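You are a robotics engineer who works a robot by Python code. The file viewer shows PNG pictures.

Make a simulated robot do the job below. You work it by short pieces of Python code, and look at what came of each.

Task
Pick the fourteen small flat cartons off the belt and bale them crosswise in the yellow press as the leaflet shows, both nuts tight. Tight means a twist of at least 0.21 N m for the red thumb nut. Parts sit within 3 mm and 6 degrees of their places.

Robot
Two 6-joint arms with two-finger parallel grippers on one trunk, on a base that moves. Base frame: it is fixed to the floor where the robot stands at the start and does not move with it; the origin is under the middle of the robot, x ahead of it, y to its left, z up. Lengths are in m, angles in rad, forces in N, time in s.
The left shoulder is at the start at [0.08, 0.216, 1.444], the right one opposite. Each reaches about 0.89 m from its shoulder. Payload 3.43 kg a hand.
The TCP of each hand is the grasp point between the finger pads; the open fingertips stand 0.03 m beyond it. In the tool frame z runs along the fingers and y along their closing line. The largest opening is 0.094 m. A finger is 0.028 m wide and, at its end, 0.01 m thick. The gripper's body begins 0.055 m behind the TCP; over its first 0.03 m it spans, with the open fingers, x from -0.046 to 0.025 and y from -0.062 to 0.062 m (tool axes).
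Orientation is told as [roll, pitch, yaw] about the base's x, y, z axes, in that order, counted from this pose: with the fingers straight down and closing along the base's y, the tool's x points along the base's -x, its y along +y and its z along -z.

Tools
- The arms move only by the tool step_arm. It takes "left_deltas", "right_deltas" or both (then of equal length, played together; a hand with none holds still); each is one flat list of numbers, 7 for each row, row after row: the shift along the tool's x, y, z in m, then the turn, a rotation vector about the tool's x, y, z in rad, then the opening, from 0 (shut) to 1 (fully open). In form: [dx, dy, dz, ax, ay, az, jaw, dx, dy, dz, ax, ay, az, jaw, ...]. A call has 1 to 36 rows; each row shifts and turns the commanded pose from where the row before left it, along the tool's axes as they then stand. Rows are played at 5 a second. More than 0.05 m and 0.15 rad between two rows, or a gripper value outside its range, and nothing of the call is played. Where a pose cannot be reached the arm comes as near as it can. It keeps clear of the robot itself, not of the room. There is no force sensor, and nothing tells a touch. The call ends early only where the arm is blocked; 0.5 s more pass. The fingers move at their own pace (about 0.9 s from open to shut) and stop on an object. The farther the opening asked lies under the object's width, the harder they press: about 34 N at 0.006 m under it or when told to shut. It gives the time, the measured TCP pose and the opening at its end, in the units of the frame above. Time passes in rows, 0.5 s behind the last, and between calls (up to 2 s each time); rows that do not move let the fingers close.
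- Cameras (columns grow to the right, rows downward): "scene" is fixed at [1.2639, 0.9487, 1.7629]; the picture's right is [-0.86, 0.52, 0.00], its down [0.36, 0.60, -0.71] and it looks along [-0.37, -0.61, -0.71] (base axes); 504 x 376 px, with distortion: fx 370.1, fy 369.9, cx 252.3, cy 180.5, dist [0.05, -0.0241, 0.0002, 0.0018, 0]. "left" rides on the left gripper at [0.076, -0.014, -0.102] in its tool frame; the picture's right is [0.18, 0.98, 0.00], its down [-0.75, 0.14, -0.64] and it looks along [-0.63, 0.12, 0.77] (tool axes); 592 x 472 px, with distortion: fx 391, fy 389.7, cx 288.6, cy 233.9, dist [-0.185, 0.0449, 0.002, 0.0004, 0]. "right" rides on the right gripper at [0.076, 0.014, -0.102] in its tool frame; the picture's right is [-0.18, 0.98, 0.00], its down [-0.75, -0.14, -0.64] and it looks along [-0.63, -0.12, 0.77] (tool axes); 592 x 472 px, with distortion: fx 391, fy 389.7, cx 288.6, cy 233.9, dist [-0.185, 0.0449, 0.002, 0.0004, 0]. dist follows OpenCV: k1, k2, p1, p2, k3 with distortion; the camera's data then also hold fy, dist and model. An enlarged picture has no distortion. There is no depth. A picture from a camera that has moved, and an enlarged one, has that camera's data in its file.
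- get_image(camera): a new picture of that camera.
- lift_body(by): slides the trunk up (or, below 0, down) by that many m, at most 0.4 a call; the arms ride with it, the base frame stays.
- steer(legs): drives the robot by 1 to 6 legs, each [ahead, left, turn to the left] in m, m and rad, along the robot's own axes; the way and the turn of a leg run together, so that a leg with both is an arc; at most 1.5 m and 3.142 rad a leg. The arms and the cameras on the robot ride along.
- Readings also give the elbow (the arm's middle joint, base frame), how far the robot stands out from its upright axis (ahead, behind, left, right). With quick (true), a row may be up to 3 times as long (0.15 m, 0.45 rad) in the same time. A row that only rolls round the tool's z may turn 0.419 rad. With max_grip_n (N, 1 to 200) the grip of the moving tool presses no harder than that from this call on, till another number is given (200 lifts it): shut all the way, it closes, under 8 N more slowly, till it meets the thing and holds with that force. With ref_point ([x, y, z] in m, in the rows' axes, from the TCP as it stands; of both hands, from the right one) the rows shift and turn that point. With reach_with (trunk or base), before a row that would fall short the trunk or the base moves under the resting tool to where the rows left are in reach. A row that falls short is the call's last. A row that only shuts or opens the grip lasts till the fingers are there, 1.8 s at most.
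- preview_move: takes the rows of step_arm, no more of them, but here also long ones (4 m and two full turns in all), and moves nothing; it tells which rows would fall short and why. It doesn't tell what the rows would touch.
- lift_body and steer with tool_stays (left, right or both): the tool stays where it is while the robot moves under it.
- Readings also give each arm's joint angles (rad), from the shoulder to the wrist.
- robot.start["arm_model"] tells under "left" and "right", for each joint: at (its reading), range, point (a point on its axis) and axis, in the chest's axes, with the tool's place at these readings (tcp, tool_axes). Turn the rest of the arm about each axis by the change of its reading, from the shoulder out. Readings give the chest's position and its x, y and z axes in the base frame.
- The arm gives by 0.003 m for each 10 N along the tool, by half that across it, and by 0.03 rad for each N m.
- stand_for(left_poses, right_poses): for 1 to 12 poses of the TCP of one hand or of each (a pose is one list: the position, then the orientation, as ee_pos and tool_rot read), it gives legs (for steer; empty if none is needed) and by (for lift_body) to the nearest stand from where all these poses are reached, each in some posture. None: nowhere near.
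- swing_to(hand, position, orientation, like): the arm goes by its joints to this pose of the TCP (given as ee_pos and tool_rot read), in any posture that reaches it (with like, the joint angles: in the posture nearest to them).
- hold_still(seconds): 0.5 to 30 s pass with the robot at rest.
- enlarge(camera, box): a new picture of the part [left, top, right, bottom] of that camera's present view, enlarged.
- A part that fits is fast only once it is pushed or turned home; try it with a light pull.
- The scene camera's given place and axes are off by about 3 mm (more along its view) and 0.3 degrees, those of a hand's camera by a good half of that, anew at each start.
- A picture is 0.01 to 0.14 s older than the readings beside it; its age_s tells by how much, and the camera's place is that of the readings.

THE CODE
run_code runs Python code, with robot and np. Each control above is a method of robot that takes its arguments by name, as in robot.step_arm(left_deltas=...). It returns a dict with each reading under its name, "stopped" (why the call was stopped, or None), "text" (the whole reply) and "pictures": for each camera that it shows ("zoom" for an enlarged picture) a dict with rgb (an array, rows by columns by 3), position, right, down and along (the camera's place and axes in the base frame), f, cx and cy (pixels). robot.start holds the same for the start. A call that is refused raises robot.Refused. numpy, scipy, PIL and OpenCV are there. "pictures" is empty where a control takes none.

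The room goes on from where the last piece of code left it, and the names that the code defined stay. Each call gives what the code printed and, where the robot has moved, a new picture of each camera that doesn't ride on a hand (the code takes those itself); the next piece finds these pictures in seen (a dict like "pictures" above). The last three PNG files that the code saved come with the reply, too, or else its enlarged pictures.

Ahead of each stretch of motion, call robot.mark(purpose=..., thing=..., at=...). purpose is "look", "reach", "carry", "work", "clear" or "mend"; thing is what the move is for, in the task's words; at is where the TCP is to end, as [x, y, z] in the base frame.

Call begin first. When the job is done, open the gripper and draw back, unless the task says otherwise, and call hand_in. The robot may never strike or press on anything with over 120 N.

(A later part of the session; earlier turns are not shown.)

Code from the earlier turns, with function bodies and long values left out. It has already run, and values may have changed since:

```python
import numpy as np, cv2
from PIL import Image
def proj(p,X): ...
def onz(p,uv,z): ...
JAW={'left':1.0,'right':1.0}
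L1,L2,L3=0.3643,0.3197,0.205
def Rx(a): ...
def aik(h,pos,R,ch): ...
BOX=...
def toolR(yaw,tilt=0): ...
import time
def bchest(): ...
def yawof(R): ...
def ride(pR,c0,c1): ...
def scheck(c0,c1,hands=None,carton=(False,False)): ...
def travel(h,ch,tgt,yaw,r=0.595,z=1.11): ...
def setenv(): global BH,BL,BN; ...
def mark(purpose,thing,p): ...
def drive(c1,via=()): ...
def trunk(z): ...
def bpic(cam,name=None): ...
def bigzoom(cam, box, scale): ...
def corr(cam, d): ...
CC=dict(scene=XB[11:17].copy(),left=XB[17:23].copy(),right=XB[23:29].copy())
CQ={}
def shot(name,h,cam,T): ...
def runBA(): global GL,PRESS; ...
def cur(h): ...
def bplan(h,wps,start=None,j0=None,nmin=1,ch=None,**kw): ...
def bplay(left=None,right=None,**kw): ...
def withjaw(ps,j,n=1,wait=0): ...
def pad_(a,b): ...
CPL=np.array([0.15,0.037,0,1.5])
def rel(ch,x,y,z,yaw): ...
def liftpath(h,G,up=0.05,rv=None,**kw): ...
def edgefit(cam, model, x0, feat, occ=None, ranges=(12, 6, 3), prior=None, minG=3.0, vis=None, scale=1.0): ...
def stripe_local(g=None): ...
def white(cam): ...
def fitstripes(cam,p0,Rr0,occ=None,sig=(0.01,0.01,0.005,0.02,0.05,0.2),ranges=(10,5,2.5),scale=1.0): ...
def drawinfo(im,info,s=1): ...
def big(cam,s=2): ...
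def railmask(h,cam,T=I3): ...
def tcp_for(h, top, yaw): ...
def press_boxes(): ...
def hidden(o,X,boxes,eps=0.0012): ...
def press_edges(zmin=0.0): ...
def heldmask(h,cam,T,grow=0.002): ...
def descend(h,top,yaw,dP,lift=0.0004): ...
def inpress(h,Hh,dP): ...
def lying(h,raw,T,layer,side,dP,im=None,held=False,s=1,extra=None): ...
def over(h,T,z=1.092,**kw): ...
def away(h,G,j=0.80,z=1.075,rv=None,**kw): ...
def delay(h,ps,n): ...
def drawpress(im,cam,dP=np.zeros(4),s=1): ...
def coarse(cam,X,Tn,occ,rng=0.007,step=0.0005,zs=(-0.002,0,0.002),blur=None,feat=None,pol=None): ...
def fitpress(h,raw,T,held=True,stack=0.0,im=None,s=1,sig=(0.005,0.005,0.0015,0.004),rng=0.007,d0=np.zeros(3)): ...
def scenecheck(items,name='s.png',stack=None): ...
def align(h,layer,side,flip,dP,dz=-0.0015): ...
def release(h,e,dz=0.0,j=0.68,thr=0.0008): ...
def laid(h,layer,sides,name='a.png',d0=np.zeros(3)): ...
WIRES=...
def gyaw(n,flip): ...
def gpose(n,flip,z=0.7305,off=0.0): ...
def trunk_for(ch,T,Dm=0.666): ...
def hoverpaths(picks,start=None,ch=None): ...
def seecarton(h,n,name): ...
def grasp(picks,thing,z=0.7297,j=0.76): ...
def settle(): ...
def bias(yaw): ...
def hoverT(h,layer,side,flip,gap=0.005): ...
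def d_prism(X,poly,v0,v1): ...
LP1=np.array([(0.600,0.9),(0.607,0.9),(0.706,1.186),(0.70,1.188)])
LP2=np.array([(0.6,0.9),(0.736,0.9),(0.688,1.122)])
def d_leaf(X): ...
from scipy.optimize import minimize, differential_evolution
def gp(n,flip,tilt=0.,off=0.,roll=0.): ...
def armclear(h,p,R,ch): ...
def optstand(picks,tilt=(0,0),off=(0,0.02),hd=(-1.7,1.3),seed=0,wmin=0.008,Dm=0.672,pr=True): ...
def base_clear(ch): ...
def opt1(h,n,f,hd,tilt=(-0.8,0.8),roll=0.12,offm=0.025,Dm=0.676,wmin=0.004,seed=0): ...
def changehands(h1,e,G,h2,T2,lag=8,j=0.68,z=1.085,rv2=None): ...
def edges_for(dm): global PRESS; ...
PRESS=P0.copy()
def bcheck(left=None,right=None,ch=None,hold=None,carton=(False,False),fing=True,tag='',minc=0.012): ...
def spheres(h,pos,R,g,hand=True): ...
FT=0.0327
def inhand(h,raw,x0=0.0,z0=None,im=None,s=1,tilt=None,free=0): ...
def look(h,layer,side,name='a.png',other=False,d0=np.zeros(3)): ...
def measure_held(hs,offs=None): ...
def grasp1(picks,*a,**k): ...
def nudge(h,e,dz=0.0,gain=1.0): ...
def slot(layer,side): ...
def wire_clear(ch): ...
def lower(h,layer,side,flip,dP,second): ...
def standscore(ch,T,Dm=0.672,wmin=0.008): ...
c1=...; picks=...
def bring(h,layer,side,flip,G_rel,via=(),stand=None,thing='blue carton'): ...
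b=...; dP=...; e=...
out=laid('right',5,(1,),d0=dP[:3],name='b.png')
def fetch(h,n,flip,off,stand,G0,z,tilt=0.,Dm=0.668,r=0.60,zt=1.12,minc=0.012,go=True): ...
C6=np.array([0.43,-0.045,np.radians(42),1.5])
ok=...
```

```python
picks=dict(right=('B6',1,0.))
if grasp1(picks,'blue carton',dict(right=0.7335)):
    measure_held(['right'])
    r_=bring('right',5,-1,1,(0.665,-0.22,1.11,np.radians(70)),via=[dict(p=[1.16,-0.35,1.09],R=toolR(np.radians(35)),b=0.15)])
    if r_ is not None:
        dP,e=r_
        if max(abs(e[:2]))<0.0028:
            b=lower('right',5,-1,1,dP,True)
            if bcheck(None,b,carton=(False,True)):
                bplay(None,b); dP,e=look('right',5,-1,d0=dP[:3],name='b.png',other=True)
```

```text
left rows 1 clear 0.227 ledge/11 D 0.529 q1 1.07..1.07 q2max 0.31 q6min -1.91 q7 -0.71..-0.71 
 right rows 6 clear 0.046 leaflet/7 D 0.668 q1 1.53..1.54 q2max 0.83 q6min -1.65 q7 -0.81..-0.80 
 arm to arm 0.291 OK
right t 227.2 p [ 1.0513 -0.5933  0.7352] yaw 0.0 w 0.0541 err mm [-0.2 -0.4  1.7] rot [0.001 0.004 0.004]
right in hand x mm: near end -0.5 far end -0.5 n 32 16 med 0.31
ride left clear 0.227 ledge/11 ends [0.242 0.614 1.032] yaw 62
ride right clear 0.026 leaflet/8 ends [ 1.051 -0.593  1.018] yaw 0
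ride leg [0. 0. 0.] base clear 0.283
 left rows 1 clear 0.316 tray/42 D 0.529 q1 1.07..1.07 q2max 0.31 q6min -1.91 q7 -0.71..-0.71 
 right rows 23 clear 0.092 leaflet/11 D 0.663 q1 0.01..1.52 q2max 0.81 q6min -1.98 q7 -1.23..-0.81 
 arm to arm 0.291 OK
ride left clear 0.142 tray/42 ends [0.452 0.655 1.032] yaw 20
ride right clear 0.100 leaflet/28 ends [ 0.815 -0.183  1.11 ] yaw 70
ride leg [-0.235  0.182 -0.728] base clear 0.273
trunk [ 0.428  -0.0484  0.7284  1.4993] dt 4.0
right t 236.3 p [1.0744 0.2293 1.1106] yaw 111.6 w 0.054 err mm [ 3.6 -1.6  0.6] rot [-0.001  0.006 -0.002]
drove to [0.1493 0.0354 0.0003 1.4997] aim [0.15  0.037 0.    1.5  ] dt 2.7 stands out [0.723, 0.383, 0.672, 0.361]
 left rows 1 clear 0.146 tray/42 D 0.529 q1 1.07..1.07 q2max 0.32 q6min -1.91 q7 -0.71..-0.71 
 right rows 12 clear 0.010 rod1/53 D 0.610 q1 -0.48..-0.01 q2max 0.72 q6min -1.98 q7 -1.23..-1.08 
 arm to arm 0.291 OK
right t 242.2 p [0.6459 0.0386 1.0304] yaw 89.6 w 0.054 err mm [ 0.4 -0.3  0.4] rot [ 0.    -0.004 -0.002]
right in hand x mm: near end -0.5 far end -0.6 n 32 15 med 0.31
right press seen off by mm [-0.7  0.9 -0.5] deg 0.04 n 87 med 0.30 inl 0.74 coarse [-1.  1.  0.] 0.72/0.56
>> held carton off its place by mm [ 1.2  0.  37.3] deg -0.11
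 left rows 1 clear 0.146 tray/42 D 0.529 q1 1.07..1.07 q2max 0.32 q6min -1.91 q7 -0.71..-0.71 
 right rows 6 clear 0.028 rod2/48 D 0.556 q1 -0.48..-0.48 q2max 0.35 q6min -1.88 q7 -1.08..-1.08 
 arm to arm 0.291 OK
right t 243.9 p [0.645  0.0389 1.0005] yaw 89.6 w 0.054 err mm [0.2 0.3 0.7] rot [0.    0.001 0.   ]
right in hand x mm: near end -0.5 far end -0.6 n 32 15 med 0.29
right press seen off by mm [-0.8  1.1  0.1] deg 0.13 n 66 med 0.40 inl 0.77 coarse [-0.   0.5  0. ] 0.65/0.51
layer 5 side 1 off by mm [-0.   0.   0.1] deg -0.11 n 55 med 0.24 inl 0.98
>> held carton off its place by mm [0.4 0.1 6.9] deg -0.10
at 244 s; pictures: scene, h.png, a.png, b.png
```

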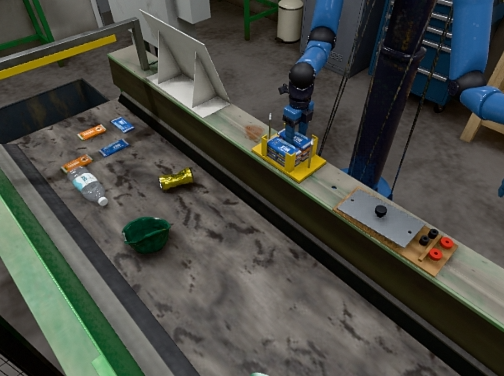

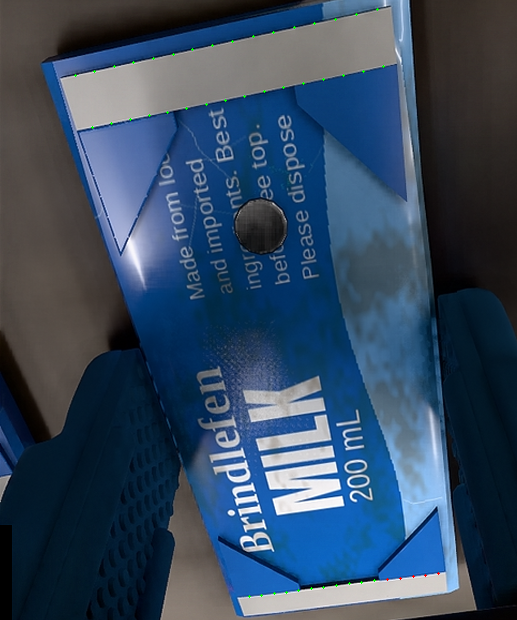

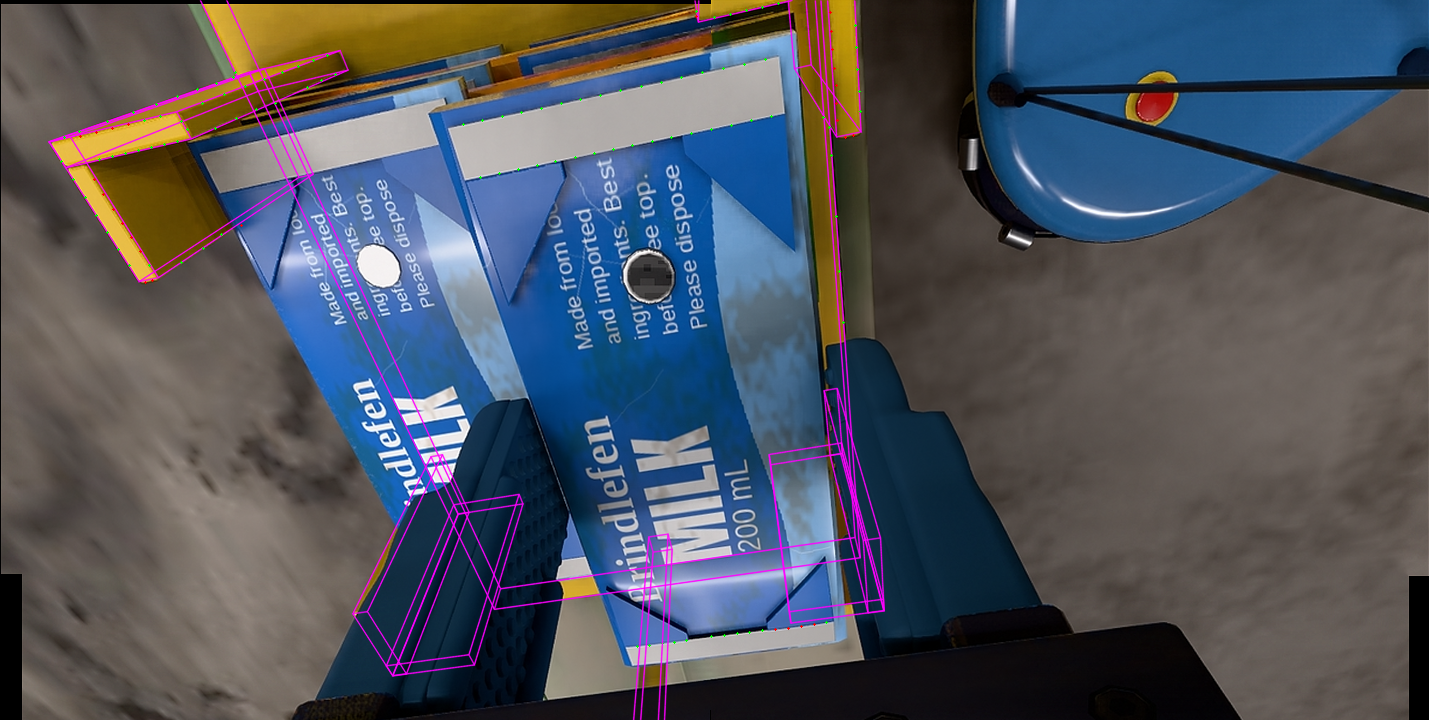

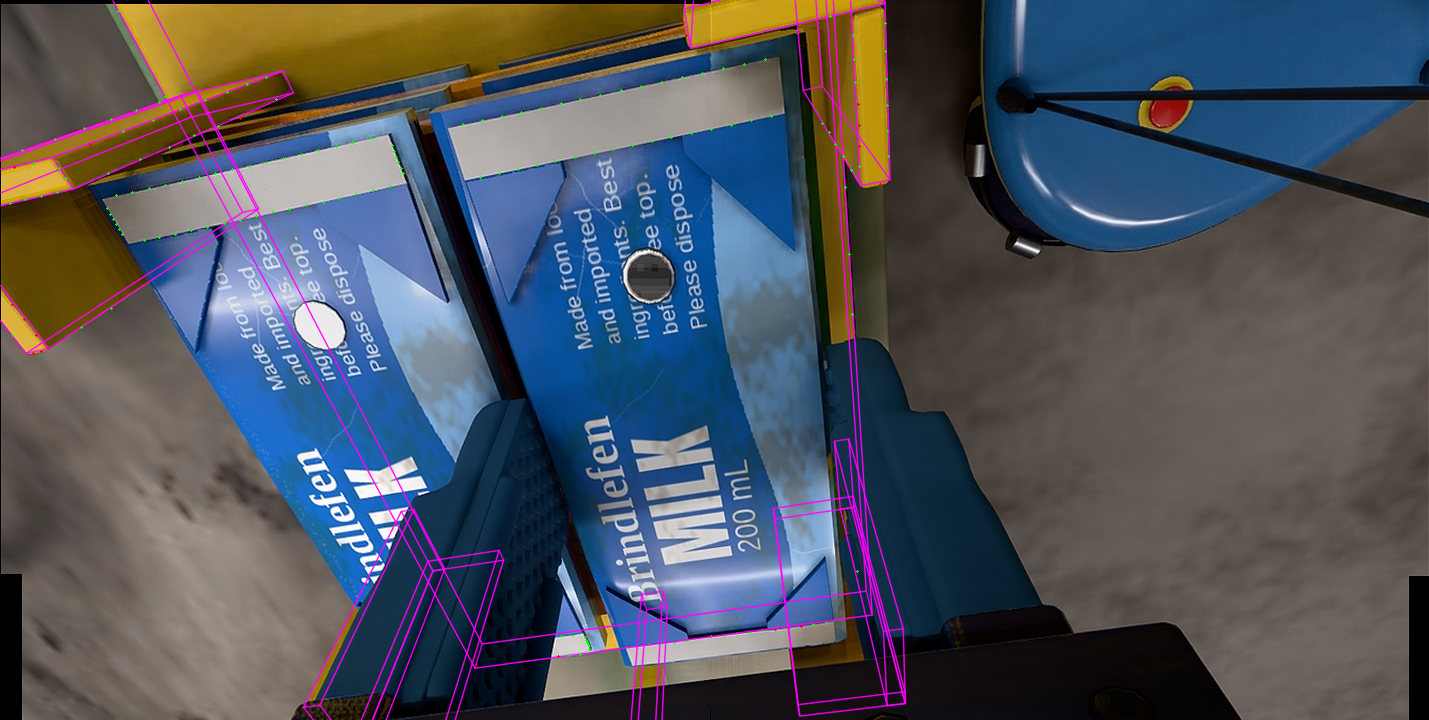

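```python
bplay(None,release('right',np.zeros(3))); out=laid('right',5,(-1,1),d0=dP[:3],name='b.png')
BOX['bottle']=([1.16,-0.622,0.7],[1.24,-0.39,0.77]); setenv()
def standscore(ch,T,Dm=0.672,wmin=0.008):
    m=[(min(wire_clear(ch),wire_clear(np.r_[ch[:3],1.5]))-wmin)*6+0.05,base_clear(ch)*2+0.03]
    for h,(p,R) in T.items():
        for dz in(0,0.05):
            d,nm,i,q,g=armclear(h,p+[0,0,dz],R,ch); m+=[d,(Dm-g['D'])*15+0.05,(1.8-abs(q[0]))*0.3+0.06]
    return min(m)
def opt2(T,Dm=0.674,wmin=0.004,tag='',hd=(-1.8,-1.0)):
    s=differential_evolution(lambda x:-standscore(x,{'left':T},wmin=wmin,Dm=Dm),[(0.42,0.49),(-0.3,0.05),hd,(1.04,1.4)],seed=0,maxiter=40,popsize=8,tol=1e-3,polish=False); x=s.x
    c=armclear('left',*T,x); print(tag,'stand',x[:2].round(3),'hd %.0f z %.3f'%(np.degrees(x[2]),x[3]),'wire %.3f'%wire_clear(np.r_[x[:3],1.5]),'clear %.3f'%c[0],c[1],c[2],'D %.3f'%c[4]['D']); return x
t0=time.time()
xO5=opt2(gp('O5',1,0,0.018),tag='O5')
for roll in(0,-0.11): opt2(gp('O6',1,0,0.0,roll),tag='O6 roll %.2f'%roll)
for sh in(0.05,0.075):
    p,R=gp('O6',1,0,0); opt2((p+[0,sh,0],R),tag='O6 shifted %.3f'%sh)
for tl in(0.45,0.65):
    R=toolR(-np.pi/2,tl); tip=np.r_[CQ['O6'][0],CQ['O6'][1]-0.0275-0.016,0.70]; opt2((tip-R@[0.014,0,0.03],R),tag='hook %.2f'%tl)
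for tl in(0,0.3,0.5): opt2(gp('B8',1,tl,0.015),tag='B8 tilt %.1f'%tl)
xB7=opt2(gp('B7',0,0,0),tag='B7')
print(time.time()-t0)
```

```text
right t 244.6 p [0.6454 0.0395 1.0003] yaw 89.6 w 0.064 err mm [ 0.4  0.6 -0.2] rot [ 0. -0.  0.]
right press seen off by mm [-0.8  1.2  0.1] deg 0.12 n 85 med 0.38 inl 0.80 coarse [-0. -0.  0.] 0.66/0.51
layer 5 side -1 off by mm [ 1.3  0.6 -0.7] deg -0.26 n 88 med 0.39 inl 0.81
layer 5 side 1 off by mm [-0.1  0.   0.2] deg -0.09 n 61 med 0.28 inl 0.95
O5 stand [ 0.458 -0.171] hd -83 z 1.054 wire 0.004 clear 0.052 ledge 6 D 0.674
O6 roll 0.00 stand [ 0.465 -0.222] hd -83 z 1.073 wire -0.002 clear 0.006 leaflet 0 D 0.677
O6 roll -0.11 stand [ 0.465 -0.196] hd -84 z 1.071 wire -0.001 clear 0.017 leaflet 7 D 0.676
O6 shifted 0.050 stand [ 0.463 -0.176] hd -84 z 1.082 wire -0.000 clear 0.026 leaflet 7 D 0.676
O6 shifted 0.075 stand [ 0.461 -0.156] hd -83 z 1.092 wire 0.001 clear 0.035 leaflet 8 D 0.675
hook 0.45 stand [ 0.464 -0.185] hd -84 z 1.088 wire -0.000 clear 0.022 leaflet 7 D 0.676
hook 0.65 stand [ 0.462 -0.154] hd -84 z 1.090 wire 0.001 clear 0.034 leaflet 8 D 0.675
B8 tilt 0.0 stand [ 0.466 -0.134] hd -84 z 1.176 wire -0.003 clear 0.008 leaflet 6 D 0.676
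B8 tilt 0.3 stand [ 0.461 -0.101] hd -82 z 1.235 wire -0.000 clear 0.016 leaflet 7 D 0.676
B8 tilt 0.5 stand [ 0.46  -0.054] hd -83 z 1.209 wire 0.001 clear 0.030 leaflet 12 D 0.675
B7 stand [ 0.455 -0.087] hd -83 z 1.165 wire 0.006 clear 0.063 leaflet 7 D 0.673
70.9725592136383
at 245 s; pictures: scene, b.png
```

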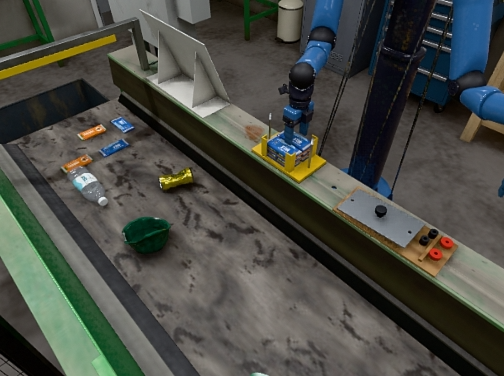

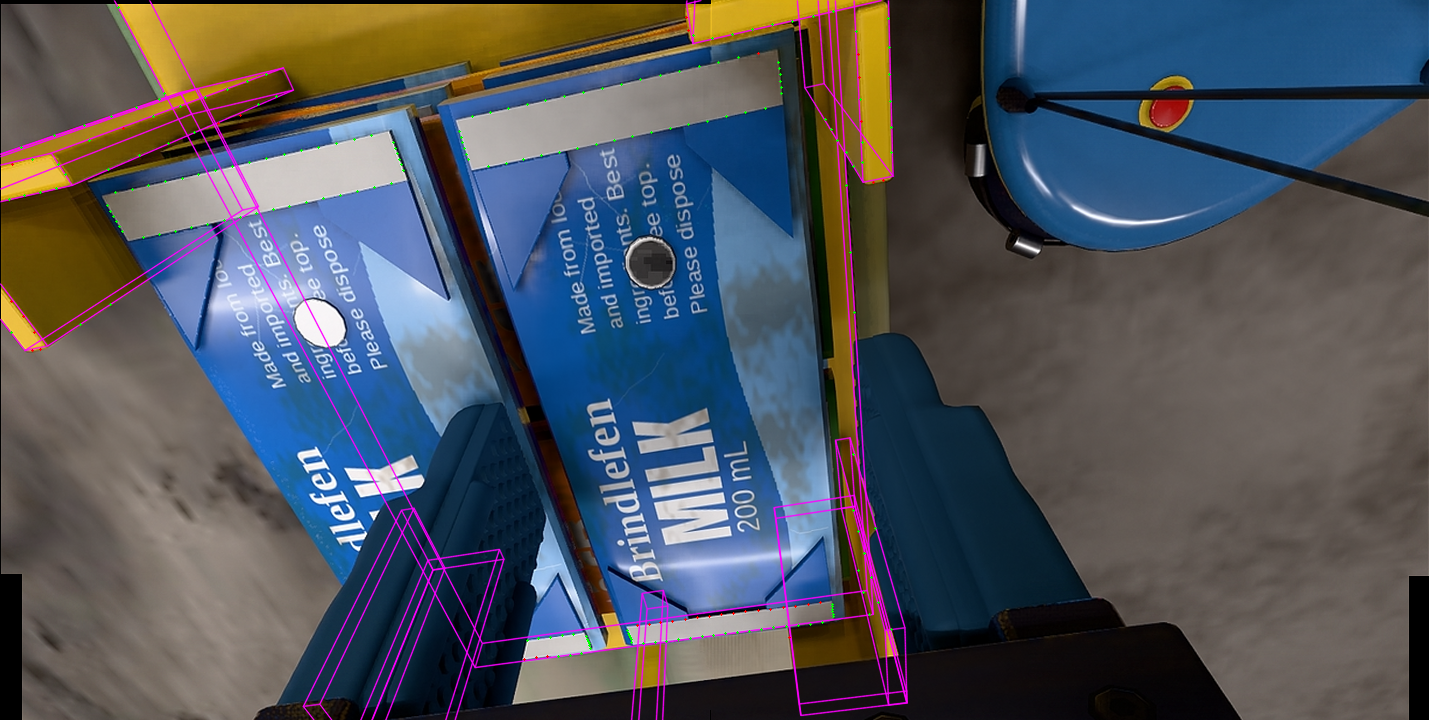

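```python
import inspect, types
print(BOX); print(CQ); print(PRESS, CPL); print(bchest()); print({k:(cur(k)[0].round(4),np.degrees(yawof(cur(k)[1]))) for k in('left','right')})
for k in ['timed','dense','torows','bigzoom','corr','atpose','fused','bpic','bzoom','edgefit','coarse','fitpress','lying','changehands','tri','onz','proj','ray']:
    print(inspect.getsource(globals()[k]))
Z=bigzoom('scene',[0,0,504,376],2); Image.fromarray(Z['rgb']).save('a.png')
```

```text
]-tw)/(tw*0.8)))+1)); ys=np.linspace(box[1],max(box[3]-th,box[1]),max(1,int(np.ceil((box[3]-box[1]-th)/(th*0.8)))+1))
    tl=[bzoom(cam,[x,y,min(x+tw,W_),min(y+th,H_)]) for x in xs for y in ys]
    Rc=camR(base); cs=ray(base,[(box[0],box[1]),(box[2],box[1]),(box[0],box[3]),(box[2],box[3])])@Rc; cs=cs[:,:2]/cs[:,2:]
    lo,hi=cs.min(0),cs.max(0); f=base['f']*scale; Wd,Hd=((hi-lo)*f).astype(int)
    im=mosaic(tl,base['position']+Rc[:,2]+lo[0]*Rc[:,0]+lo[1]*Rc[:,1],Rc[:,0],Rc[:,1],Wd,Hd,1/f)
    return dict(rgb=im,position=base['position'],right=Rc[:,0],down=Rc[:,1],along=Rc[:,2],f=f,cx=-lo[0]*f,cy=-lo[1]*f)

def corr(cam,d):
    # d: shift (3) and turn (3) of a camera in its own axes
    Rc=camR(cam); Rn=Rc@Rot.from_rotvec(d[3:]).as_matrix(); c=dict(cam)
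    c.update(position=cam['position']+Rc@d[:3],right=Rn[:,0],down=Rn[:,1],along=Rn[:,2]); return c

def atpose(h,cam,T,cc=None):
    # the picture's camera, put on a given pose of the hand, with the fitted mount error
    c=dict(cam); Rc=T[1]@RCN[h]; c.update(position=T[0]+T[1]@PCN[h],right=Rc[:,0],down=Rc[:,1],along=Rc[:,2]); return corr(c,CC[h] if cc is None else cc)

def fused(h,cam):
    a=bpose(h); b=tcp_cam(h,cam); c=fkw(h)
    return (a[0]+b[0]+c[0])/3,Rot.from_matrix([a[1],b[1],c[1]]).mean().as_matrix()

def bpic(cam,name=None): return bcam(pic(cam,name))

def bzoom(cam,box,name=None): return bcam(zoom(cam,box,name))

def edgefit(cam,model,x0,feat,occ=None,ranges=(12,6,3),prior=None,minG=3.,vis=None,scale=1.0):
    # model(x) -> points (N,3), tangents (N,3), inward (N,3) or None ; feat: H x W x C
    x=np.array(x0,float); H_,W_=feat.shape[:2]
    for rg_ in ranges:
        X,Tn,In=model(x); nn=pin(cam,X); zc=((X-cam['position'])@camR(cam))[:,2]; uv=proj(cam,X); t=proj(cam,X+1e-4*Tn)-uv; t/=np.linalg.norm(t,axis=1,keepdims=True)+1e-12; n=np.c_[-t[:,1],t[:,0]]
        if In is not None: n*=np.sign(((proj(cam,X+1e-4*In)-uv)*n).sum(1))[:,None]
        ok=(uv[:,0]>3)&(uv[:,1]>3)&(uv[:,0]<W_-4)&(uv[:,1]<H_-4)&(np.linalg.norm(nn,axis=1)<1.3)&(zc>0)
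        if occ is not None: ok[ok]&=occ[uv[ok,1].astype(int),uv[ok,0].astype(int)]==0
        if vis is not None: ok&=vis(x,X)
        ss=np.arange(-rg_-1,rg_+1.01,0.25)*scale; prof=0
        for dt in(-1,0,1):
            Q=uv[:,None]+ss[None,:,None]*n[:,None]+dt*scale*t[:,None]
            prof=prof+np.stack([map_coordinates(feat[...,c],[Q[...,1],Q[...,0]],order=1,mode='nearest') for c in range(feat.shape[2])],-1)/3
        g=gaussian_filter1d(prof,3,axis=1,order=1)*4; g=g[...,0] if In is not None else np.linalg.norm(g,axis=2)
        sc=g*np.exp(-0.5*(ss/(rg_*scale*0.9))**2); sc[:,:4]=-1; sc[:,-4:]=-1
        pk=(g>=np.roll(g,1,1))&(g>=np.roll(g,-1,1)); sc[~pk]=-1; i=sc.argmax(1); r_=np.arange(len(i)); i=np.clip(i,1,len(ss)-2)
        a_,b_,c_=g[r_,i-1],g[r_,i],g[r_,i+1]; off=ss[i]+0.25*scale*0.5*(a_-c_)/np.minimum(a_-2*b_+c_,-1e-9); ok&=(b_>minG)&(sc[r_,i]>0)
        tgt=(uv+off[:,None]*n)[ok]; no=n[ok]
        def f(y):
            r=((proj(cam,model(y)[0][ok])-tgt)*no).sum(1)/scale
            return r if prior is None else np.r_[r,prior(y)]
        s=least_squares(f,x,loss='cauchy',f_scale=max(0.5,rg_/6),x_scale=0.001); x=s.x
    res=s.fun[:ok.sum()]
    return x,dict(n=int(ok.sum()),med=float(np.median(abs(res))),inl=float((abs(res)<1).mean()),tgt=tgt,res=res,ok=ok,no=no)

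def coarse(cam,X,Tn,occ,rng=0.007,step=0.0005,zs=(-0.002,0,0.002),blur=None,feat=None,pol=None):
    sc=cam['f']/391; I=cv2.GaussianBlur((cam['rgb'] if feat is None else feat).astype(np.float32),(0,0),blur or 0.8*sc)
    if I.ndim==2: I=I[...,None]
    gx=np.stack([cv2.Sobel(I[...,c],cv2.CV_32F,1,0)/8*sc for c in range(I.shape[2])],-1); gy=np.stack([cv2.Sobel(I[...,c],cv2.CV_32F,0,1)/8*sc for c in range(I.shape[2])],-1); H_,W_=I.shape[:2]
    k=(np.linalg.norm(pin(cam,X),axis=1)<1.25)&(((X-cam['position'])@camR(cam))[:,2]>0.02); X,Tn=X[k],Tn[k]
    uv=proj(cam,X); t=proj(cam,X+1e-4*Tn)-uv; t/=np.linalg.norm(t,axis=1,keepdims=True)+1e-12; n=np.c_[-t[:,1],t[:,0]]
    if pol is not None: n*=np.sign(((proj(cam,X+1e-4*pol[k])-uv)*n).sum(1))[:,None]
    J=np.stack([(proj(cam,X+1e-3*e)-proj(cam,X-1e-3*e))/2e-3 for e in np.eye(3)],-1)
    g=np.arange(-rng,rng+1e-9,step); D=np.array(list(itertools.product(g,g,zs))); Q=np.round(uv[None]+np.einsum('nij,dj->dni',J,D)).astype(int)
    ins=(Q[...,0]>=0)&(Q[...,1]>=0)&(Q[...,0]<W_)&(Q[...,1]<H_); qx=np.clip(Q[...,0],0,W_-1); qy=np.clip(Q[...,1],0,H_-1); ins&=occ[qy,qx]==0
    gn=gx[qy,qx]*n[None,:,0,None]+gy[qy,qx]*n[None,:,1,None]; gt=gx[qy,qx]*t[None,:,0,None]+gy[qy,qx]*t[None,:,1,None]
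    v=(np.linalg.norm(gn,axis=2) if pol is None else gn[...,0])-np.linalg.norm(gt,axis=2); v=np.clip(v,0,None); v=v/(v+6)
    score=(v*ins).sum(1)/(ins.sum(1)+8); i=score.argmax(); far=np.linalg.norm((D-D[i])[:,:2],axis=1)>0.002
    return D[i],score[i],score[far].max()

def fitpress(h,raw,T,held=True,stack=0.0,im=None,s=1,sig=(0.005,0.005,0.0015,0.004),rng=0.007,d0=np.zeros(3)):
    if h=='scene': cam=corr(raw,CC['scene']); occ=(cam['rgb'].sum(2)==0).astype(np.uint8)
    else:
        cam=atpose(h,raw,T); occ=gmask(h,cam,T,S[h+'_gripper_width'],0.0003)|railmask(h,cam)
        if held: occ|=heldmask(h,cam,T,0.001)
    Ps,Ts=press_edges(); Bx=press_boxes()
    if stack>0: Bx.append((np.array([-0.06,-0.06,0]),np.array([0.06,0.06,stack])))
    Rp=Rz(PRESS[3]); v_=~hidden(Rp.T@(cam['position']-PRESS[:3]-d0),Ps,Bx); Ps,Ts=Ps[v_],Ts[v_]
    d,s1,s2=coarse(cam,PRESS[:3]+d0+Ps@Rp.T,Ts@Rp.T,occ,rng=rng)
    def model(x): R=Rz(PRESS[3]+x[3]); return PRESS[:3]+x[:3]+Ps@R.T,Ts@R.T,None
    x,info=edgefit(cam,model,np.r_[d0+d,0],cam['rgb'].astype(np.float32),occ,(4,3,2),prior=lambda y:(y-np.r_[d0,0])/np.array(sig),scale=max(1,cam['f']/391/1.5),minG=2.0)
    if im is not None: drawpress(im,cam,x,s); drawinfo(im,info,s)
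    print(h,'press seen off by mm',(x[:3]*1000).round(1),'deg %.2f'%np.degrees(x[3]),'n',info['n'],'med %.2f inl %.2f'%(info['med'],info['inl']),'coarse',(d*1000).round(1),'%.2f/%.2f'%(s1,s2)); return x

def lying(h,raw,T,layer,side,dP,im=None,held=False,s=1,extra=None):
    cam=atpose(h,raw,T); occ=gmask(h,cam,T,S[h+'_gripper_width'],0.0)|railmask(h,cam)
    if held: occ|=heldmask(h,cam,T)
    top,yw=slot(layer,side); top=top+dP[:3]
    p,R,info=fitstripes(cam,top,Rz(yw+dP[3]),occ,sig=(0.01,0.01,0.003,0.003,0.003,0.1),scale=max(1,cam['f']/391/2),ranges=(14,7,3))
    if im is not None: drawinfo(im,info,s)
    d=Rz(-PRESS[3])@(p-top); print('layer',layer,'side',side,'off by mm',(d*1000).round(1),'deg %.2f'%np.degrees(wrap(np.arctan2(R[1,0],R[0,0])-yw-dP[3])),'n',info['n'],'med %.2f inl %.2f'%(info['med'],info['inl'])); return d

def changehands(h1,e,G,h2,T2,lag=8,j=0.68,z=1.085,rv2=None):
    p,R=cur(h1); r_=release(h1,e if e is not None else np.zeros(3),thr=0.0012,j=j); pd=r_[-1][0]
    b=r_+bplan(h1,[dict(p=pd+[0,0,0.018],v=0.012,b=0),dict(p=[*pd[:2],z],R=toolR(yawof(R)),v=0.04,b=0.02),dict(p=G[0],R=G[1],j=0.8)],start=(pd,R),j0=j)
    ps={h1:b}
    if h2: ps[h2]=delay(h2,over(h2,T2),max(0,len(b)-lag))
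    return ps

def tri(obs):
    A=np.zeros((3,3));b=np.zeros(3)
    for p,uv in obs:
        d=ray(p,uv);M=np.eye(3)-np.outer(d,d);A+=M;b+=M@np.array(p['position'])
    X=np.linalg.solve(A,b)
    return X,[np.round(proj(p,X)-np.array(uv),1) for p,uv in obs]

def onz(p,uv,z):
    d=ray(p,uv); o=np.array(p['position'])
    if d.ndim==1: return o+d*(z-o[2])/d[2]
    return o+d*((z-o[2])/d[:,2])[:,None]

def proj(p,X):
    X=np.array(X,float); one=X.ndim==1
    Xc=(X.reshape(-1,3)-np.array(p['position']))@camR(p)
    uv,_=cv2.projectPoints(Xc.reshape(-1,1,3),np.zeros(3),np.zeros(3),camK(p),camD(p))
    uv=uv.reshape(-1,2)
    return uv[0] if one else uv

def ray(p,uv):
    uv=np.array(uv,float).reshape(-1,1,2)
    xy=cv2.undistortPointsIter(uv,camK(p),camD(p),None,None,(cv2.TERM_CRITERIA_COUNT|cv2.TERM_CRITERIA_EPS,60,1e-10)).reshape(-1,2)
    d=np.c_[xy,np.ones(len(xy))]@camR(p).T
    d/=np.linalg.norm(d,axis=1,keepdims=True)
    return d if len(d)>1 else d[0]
at 245 s; pictures: a.png
```

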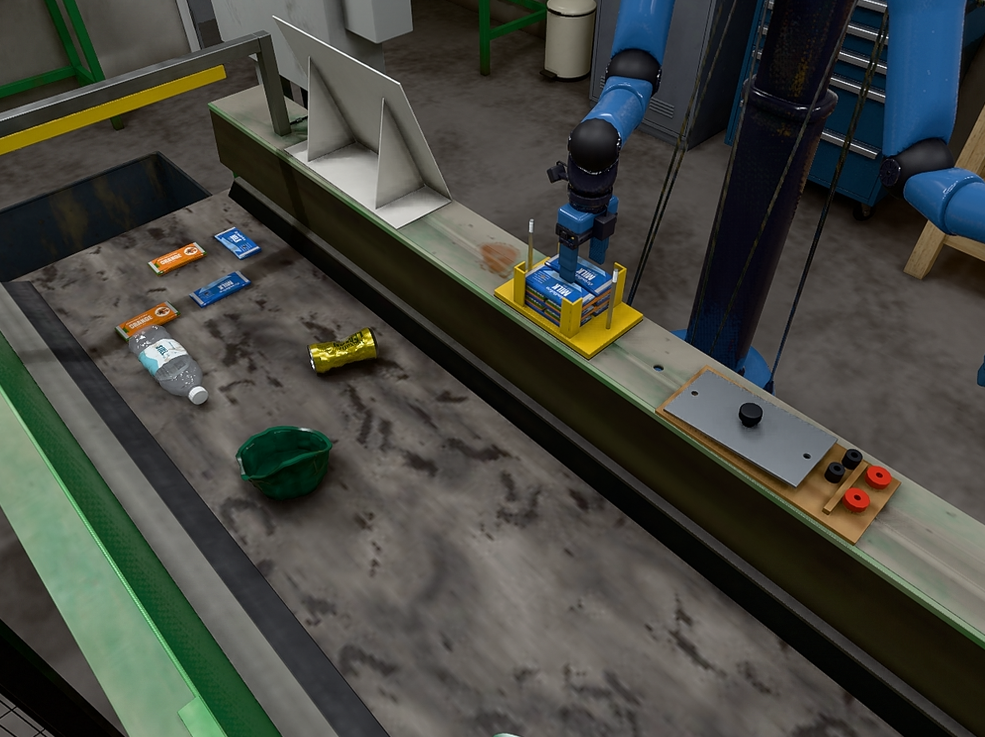

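```python
print(BOX); print(CQ); print(PRESS, CPL); print(bchest()); print({k:(cur(k)[0].round(4),np.degrees(yawof(cur(k)[1]))) for k in('left','right')})
print(LP1,LP2,WIRES,L1,L2,L3)
```

```text
{'ledge': ([0.595, -1.11, 0.5], [0.755, 2, 0.9]), 'press': ([np.float64(0.6089944798795979), np.float64(-0.028972757798115006), 0.9], [np.float64(0.742994479879598), np.float64(0.105027242201885), 0.989]), 'rod1': ([np.float64(0.6719944798795979), np.float64(-0.057972757798115004), 0.9], [np.float64(0.6799944798795979), np.float64(-0.049972757798115), 1.038]), 'rod2': ([np.float64(0.6719944798795979), np.float64(0.126027242201885), 0.9], [np.float64(0.6799944798795979), np.float64(0.134027242201885), 1.038]), 'tray': ([0.6, 0.28, 0.9], [0.755, 0.61, 0.933]), 'bar': ([0.68, -0.875, 1.06], [1.6, -0.833, 1.128]), 'barpost': ([0.68, -0.865, 0.9], [0.715, -0.83, 1.125]), 'ctrl': ([0.44, -1.15, 0.9], [0.63, -0.77, 1.3]), 'bottle': ([1.16, -0.622, 0.7], [1.24, -0.39, 0.77]), 'pot': ([1.06, -0.2, 0.7], [1.23, -0.07, 0.79]), 'can': ([0.86, -0.37, 0.7], [1.0, -0.26, 0.765]), 'far': ([1.36, -1.2, 0.7], [1.6, 2, 0.92]), 'pbase': ([np.float64(0.605994479879598), np.float64(-0.073972757798115), 0.9], [np.float64(0.7459944798795979), np.float64(0.150027242201885), 0.914]), 'knob': ([0.655, 0.38, 0.9], [0.695, 0.42, 0.952])}
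{'B1': array([ 0.9527,  0.3941,  0.706 , -0.1682]), 'B2': array([0.8717, 0.153 , 0.7093, 1.5902]), 'B3': array([ 0.9529, -0.006 ,  0.706 , -2.5664]), 'B4': array([ 1.128 , -0.3111,  0.7082,  0.1988]), 'B5': array([ 1.0596, -0.4764,  0.708 , -1.5821]), 'B6': array([ 1.0515, -0.5929,  0.7087,  3.1376]), 'B7': array([ 1.0076, -0.6791,  0.706 , -0.0001]), 'B8': array([ 0.8932, -0.8025,  0.706 ,  1.5776]), 'O1': array([ 1.0951,  0.154 ,  0.7073, -1.7092]), 'O2': array([ 0.999 ,  0.187 ,  0.7096, -1.4601]), 'O3': array([ 1.1614,  0.0134,  0.707 , -3.125 ]), 'O4': array([ 0.9133, -0.1427,  0.7076, -0.3525]), 'O5': array([ 1.1729, -0.6895,  0.706 , -3.1281]), 'O6': array([ 1.026 , -0.8462,  0.706 ,  3.1171])}
[ 0.676   0.038   0.9114 -0.0056  0.0697  0.1116  0.0664  0.0754  0.0236  0.0918  0.1238] [0.15  0.037 0.    1.5  ]
[0.1459 0.0352 0.0009 1.4984]
{'left': (array([0.4466, 0.6542, 1.0322]), np.float64(20.342349179025003)), 'right': (array([0.6454, 0.0395, 1.0003]), np.float64(89.5994776242046))}
[[0.6   0.9  ]
 [0.607 0.9  ]
 [0.706 1.186]
 [0.7   1.188]] [[0.6   0.9  ]
 [0.736 0.9  ]
 [0.688 1.122]] [((0.224, 0.108, 0.28), (0.017, -0.031, 1.4)), ((0.224, 0.108, 0.28), (-0.014, 0.125, 1.4)), ((0.152, -0.163, 0.28), (0.015, -0.085, 1.4)), ((0.152, -0.163, 0.28), (-0.143, -0.143, 1.4)), ((-0.157, 0.15, 0.28), (-0.014, 0.125, 1.4)), ((-0.157, 0.15, 0.28), (-0.13, 0.1, 1.4))] 0.3643 0.3197 0.205
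at 245 s; pictures: none, as the robot has not moved
```

```python
def gq(n,flip,tilt,off,phi=0.):
    y0=gyaw(n,flip); R=toolR(y0+phi,tilt)
    return np.r_[CQ[n][:2]-off*np.array([np.cos(y0),np.sin(y0)]),0.699+0.014*abs(np.sin(tilt))]-0.03*R[:,2],R
for phi,tilt,off in [(0,0.3,0),(-0.55,0.3,0),(-0.55,0.5,0),(-0.55,0.5,-0.02),(-0.55,0.7,-0.02),(-0.55,0.3,-0.02),(-0.4,0.4,-0.02)]:
    opt2(gq('O6',1,tilt,off,phi),tag='O6 phi %.2f tilt %.1f off %.2f'%(phi,tilt,off))
Zs=corr(bigzoom('scene',[0,0,504,376],2),CC['scene']); im=Zs['rgb'].copy()
for X in [(-0.08,-0.52,0),(-0.08,-0.52,0.55),(0.46,-0.16,0),(0,0,0),(-0.3,-0.5,0),(-0.3,-0.8,0),(0.0,-0.8,0)]:
    u=proj(Zs,X).astype(int); cv2.circle(im,tuple(u),5,(255,0,255),2); cv2.putText(im,str(X),tuple(u+5),0,0.4,(255,255,0),1)
Image.fromarray(im).save('a.png')
```

```text
O6 phi 0.00 tilt 0.3 off 0.00 stand [ 0.466 -0.197] hd -84 z 1.117 wire -0.003 clear 0.003 leaflet 4 D 0.677
O6 phi -0.55 tilt 0.3 off 0.00 stand [ 0.464 -0.168] hd -83 z 1.113 wire -0.002 clear 0.015 leaflet 8 D 0.676
O6 phi -0.55 tilt 0.5 off 0.00 stand [ 0.463 -0.15 ] hd -82 z 1.145 wire -0.002 clear 0.013 leaflet 9 D 0.676
O6 phi -0.55 tilt 0.5 off -0.02 stand [ 0.464 -0.153] hd -83 z 1.144 wire -0.001 clear 0.018 leaflet 5 D 0.676
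O6 phi -0.55 tilt 0.7 off -0.02 stand [ 0.465 -0.151] hd -83 z 1.189 wire -0.003 clear 0.010 leaflet 5 D 0.676
O6 phi -0.55 tilt 0.3 off -0.02 stand [ 0.464 -0.173] hd -84 z 1.102 wire -0.001 clear 0.019 leaflet 7 D 0.676
O6 phi -0.40 tilt 0.4 off -0.02 stand [ 0.464 -0.169] hd -83 z 1.113 wire -0.002 clear 0.013 leaflet 8 D 0.676
at 245 s; pictures: a.png
```

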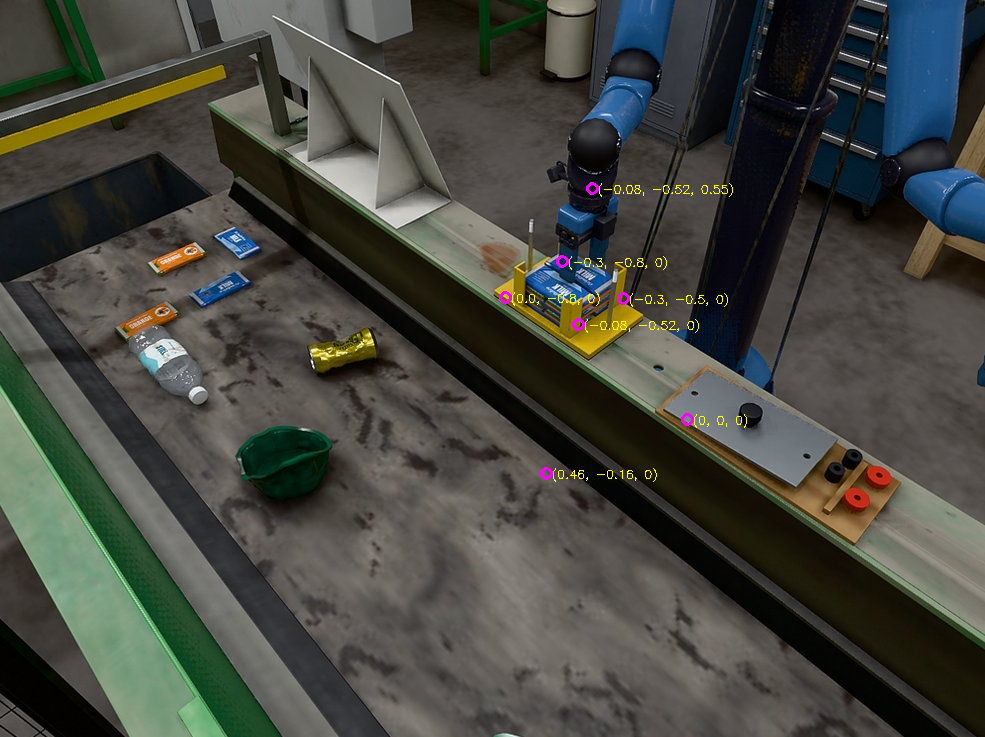

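```python
print('wood leg',onz(Zs,(915,277),0).round(2),'cabinet wheel',onz(Zs,(862,218),0).round(2),'locker',onz(Zs,(675,152),0).round(2),'bin',onz(Zs,(565,80),0).round(2))
RHO=0.75
def hookT(vc,zc=0.6995,rho=RHO,yaw=np.pi):
    R=Rx(-rho)@toolR(yaw); yn=Rx(-rho)@np.array([0,1.,0])
    return np.array([CQ['O6'][0],vc,zc])-FT*R[:,2]-0.010*yn,R
vfar=CQ['O6'][1]-0.0275
ST1=np.array([0.459,-0.160,np.radians(-83),1.5]); c1=ST1.copy(); c1[3]=1.099
print('wire %.3f base %.3f'%(wire_clear(ST1),base_clear(ST1)))
for nm,T in [('hook',hookT(vfar-0.016)),('hook up',hookT(vfar-0.016,0.73)),('end',hookT(vfar+0.074)),('grip',(np.array([1.026,-0.761,0.7315]),toolR(np.pi))),('hover',(np.array([1.03,-0.761,0.775]),toolR(np.pi))),('pre',hookT(-0.775,0.77))]:
    c=armclear('left',*T,c1); print(nm,T[0].round(3),'clear %.3f'%c[0],c[1],c[2],'D %.3f'%c[4]['D'],c[3].round(2))
c0=bchest(); PRE=hookT(-0.775,0.77); GL=ride(PRE,c1,c0); GR=rel(c0,0.33,-0.52,1.06,np.radians(20))
p,R=cur('right')
pr=bplan('right',[dict(p=p+[0,0,0.018],v=0.012,b=0),dict(p=[p[0],p[1],1.068],v=0.04,b=0.01),dict(p=[p[0]+0.005,p[1]-0.04,1.095],b=0.02),dict(p=[0.60,-0.22,1.09],R=toolR(np.radians(55))),dict(p=GR[0],R=GR[1],j=0.8)])
pl=bplan('left',[dict(p=GL[0],R=GL[1],j=0.0)],nmin=len(pr))
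print(GL[0],GR[0]); bcheck(pl,pr)
o=scheck(c0,ST1,dict(left=GL,right=GR)); o=scheck(ST1,c1,o)
```

```text
wood leg [-1.18  0.18  0.  ] cabinet wheel [-1.4  -0.14  0.  ] locker [-1.28 -0.99  0.  ] bin [-1.46 -1.85  0.  ]
wire 0.003 base 0.150
hook [ 1.026 -0.875  0.73 ] clear 0.020 ledge 9 D 0.662 [ 0.46  0.89  0.    0.73  0.46 -1.01 -2.28]
hook up [ 1.026 -0.875  0.761] clear 0.020 ledge 9 D 0.653 [ 0.46  0.89  0.    0.83  0.43 -1.1  -2.23]
end [ 1.026 -0.785  0.73 ] clear -0.022 ledge 8 D 0.594 [ 0.55  0.61  0.    1.26  0.46 -1.27 -2.24]
grip [ 1.026 -0.761  0.732] clear 0.033 leaflet 8 D 0.667 [ 0.44  1.01  0.    0.67  0.   -1.68 -2.13]
hover [ 1.03  -0.761  0.775] clear 0.035 leaflet 4 D 0.660 [ 0.44  1.04  0.    0.75  0.   -1.79 -2.14]
pre [ 1.026 -0.76   0.801] clear -0.019 ledge 8 D 0.553 [ 0.58  0.61  0.    1.48  0.46 -1.48 -2.17]
[0.8101 0.5255 1.2001] [ 0.4763 -0.4845  1.06  ]
 left rows 20 clear 0.120 tray/42 D 0.553 q1 0.58..1.06 q2max 0.61 q6min -1.91 q7 -2.17..-0.73 
 right rows 20 clear -0.013 leaflet/43 D 0.552 q1 -0.48..0.88 q2max 0.43 q6min -2.06 q7 -1.23..-1.07 
 arm to arm 0.291 NOT OK
ride left clear 0.079 leaflet/11 ends [ 1.026 -0.76   1.202] yaw 180
ride right clear 0.137 leaflet/42 ends [-0.017 -0.551  1.062] yaw -63
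ride leg [ 0.398  0.067 -1.45 ] base clear 0.150
ride left clear -0.019 ledge/8 ends [ 1.026 -0.76   0.801] yaw 180
ride right clear 0.317 ledge/5 ends [-0.017 -0.551  0.661] yaw -63
ride leg [0. 0. 0.] base clear 0.150
at 245 s; pictures: none, as the robot has not moved
```

```python
RHO=0.68
for nm,T in [('hook',hookT(vfar-0.016,rho=RHO)),('hook up',hookT(vfar-0.016,0.725,rho=RHO)),('mid',hookT(vfar+0.033,rho=0.44)),('end',hookT(vfar+0.082,rho=0.2)),('pre',(np.array([1.03,-0.755,0.785]),toolR(np.pi)))]:
    c=armclear('left',*T,c1); print(nm,T[0].round(3),'clear %.3f'%c[0],c[1],c[2],'D %.3f'%c[4]['D'],c[3].round(2))
PRE=(np.array([1.03,-0.757,0.785]),toolR(np.pi)); GL=ride(PRE,c1,c0); GR=rel(c0,0.28,-0.50,0.98,np.radians(25))
p,R=cur('right')
pr=bplan('right',[dict(p=p+[0,0,0.018],v=0.012,b=0),dict(p=[p[0],p[1],1.066],v=0.04,b=0.012),dict(p=[0.585,-0.02,1.055],b=0.03),dict(p=[0.49,-0.22,0.97],R=toolR(np.radians(60)),b=0.08),dict(p=GR[0],R=GR[1],j=0.8)])
pl=bplan('left',[dict(p=GL[0],R=GL[1],j=0.0)],nmin=len(pr))
print(GL[0],GR[0]); bcheck(pl,pr)
J0=dict(JAW); JAW['left']=0.0
o=scheck(c0,ST1,dict(left=GL,right=GR)); o=scheck(ST1,c1,o); JAW.update(J0)
```

```text
hook [ 1.026 -0.877  0.731] clear 0.032 ledge 10 D 0.669 [ 0.45  0.96  0.    0.64  0.41 -1.03 -2.25]
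hook up [ 1.026 -0.877  0.757] clear 0.030 ledge 10 D 0.662 [ 0.45  0.95  0.    0.73  0.39 -1.11 -2.21]
mid [ 1.026 -0.836  0.733] clear 0.031 ledge 10 D 0.661 [ 0.45  0.95  0.    0.74  0.24 -1.32 -2.16]
end [ 1.026 -0.795  0.734] clear 0.033 leaflet 8 D 0.662 [ 0.44  0.98  0.    0.73  0.11 -1.54 -2.13]
pre [ 1.03  -0.755  0.785] clear 0.035 leaflet 8 D 0.653 [ 0.45  1.02  0.    0.82  0.   -1.84 -2.14]
[0.8076 0.5298 1.1844] [ 0.4263 -0.4646  0.98  ]
 left rows 18 clear 0.119 tray/42 D 0.655 q1 0.45..1.05 q2max 1.03 q6min -1.98 q7 -2.14..-0.74 
 right rows 18 clear 0.018 press/42 D 0.552 q1 -0.48..0.96 q2max 0.36 q6min -1.98 q7 -1.40..-1.08 
 arm to arm 0.291 OK
ride left clear 0.067 bar/45 ends [ 1.03  -0.757  1.186] yaw 180
ride right clear 0.151 ledge/42 ends [-0.003 -0.499  0.982] yaw -58
ride leg [ 0.398  0.067 -1.45 ] base clear 0.150
ride left clear 0.000 leaflet/5 ends [ 1.03  -0.757  0.785] yaw 180
ride right clear 0.299 ledge/6 ends [-0.003 -0.499  0.581] yaw -58
ride leg [0. 0. 0.] base clear 0.150
at 245 s; pictures: none, as the robot has not moved
```

```python
J0=dict(JAW); JAW['left']=0.0
for xy in [(1.10,-0.70),(1.13,-0.675),(1.15,-0.65)]:
    PRE=(np.array([*xy,0.82]),toolR(np.pi+0.3)); GL=ride(PRE,c1,c0); o={k:ride(v,c0,ST1) for k,v in dict(left=GL,right=GR).items()}
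    o=scheck(ST1,c1,o); print(aik('left',*PRE,c1)[0].round(2))
JAW.update(J0)
```

```text
ride left clear 0.017 leaflet/5 ends [ 1.1  -0.7   0.82] yaw -163
ride right clear 0.299 ledge/6 ends [-0.003 -0.499  0.581] yaw -58
ride leg [0. 0. 0.] base clear 0.150
[ 0.59  1.04  0.    0.89  0.   -1.93 -1.98]
ride left clear 0.024 leaflet/5 ends [ 1.13  -0.675  0.82 ] yaw -163
ride right clear 0.299 ledge/6 ends [-0.003 -0.499  0.581] yaw -58
ride leg [0. 0. 0.] base clear 0.150
[ 0.65  1.05  0.    0.88  0.   -1.92 -2.04]
ride left clear 0.027 bottle/42 ends [ 1.15 -0.65  0.82] yaw -163
ride right clear 0.299 ledge/6 ends [-0.003 -0.499  0.581] yaw -58
ride leg [0. 0. 0.] base clear 0.150
[ 0.7   1.03  0.    0.91  0.   -1.94 -2.09]
at 245 s; pictures: none, as the robot has not moved
```

```python
PRE=(np.array([1.145,-0.66,0.825]),toolR(np.pi+0.3)); GL=ride(PRE,c1,c0)
pl=bplan('left',[dict(p=GL[0],R=GL[1],j=0.0)],nmin=len(pr))
ok=bcheck(pl,pr); J0=dict(JAW); JAW['left']=0.0; o=scheck(c0,ST1,dict(left=GL,right=GR)); o=scheck(ST1,c1,o); JAW.update(J0)
if ok:
    mark('reach','orange carton',hookT(vfar-0.016,rho=RHO)[0]); bplay(pl,pr); drive(ST1); settle(); print(bchest())
    scenecheck([(5,-1),(5,1)])
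    bpic('right','r.png'); bpic('left','l.png')
```

```text
left rows 18 clear 0.137 tray/42 D 0.647 q1 0.68..1.06 q2max 1.05 q6min -1.98 q7 -2.07..-0.73 
 right rows 18 clear 0.018 press/42 D 0.552 q1 -0.48..0.96 q2max 0.36 q6min -1.98 q7 -1.40..-1.08 
 arm to arm 0.291 OK
ride left clear 0.171 bar/45 ends [ 1.145 -0.66   1.226] yaw -163
ride right clear 0.151 ledge/42 ends [-0.003 -0.499  0.982] yaw -58
ride leg [ 0.398  0.067 -1.45 ] base clear 0.150
ride left clear 0.028 leaflet/5 ends [ 1.145 -0.66   0.825] yaw -163
ride right clear 0.299 ledge/6 ends [-0.003 -0.499  0.581] yaw -58
ride leg [0. 0. 0.] base clear 0.150
left t 249.1 p [0.7251 0.6549 1.2241] yaw -79.8 w 0.0003 err mm [-0.1 -0.8 -0.3] rot [ 0.003 -0.002 -0.001]
right t 249.1 p [ 0.4265 -0.466   0.9781] yaw 25.2 w 0.0753 err mm [ 0.2 -1.4 -1.9] rot [ 0.    -0.002  0.003]
drove to [ 0.4661 -0.1594 -1.4299  1.4993] aim [ 0.459 -0.16  -1.449  1.5  ] dt 4.4 stands out [0.632, 0.408, 0.72, 0.555]
[ 0.4652 -0.1621 -1.4296  1.4979]
scene press seen off by mm [ 0.8 -0.8  0. ] deg 0.09 n 226 med 0.16 inl 0.75 coarse [ 2.  -0.5  2. ] 0.71/0.71
Traceback (most recent call last):
  File "code112", line 6, in <module>
    scenecheck([(5,-1),(5,1)])
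    ~~~~~~~~~~^^^^^^^^^^^^^^^^
  File "code57", line 9, in scenecheck
    p,R,info=fitstripes(cam,top,Rz(yw+dP[3]),None,sig=(0.01,0.01,0.0002,0.001,0.001,0.1),scale=1,ranges=(6,4,2)); drawinfo(im,info,2)
             ~~~~~~~~~~^^^^^^^^^^^^^^^^^^^^^^^^^^^^^^^^^^^^^^^^^^^^^^^^^^^^^^^^^^^^^^^^^^^^^^^^^^^^^^^^^^^^^^^^^
  File "code43", line 36, in fitstripes
    Ps,Ts,Is=stripe_local()
             ~~~~~~~~~~~~^^
  File "code43", line 32, in stripe_local
    for xx in np.linspace(g[1]+0.0015,g[0]-0.0015,6): Ps.append([s*xx,sy*g[2],0]);Ts.append([1,0,0]);Is.append([0,-sy,0])
                                                                         ~^^^
IndexError: tuple index out of range
at 254 s; pictures: scene, 858_zoom.png, 859_zoom.png
```

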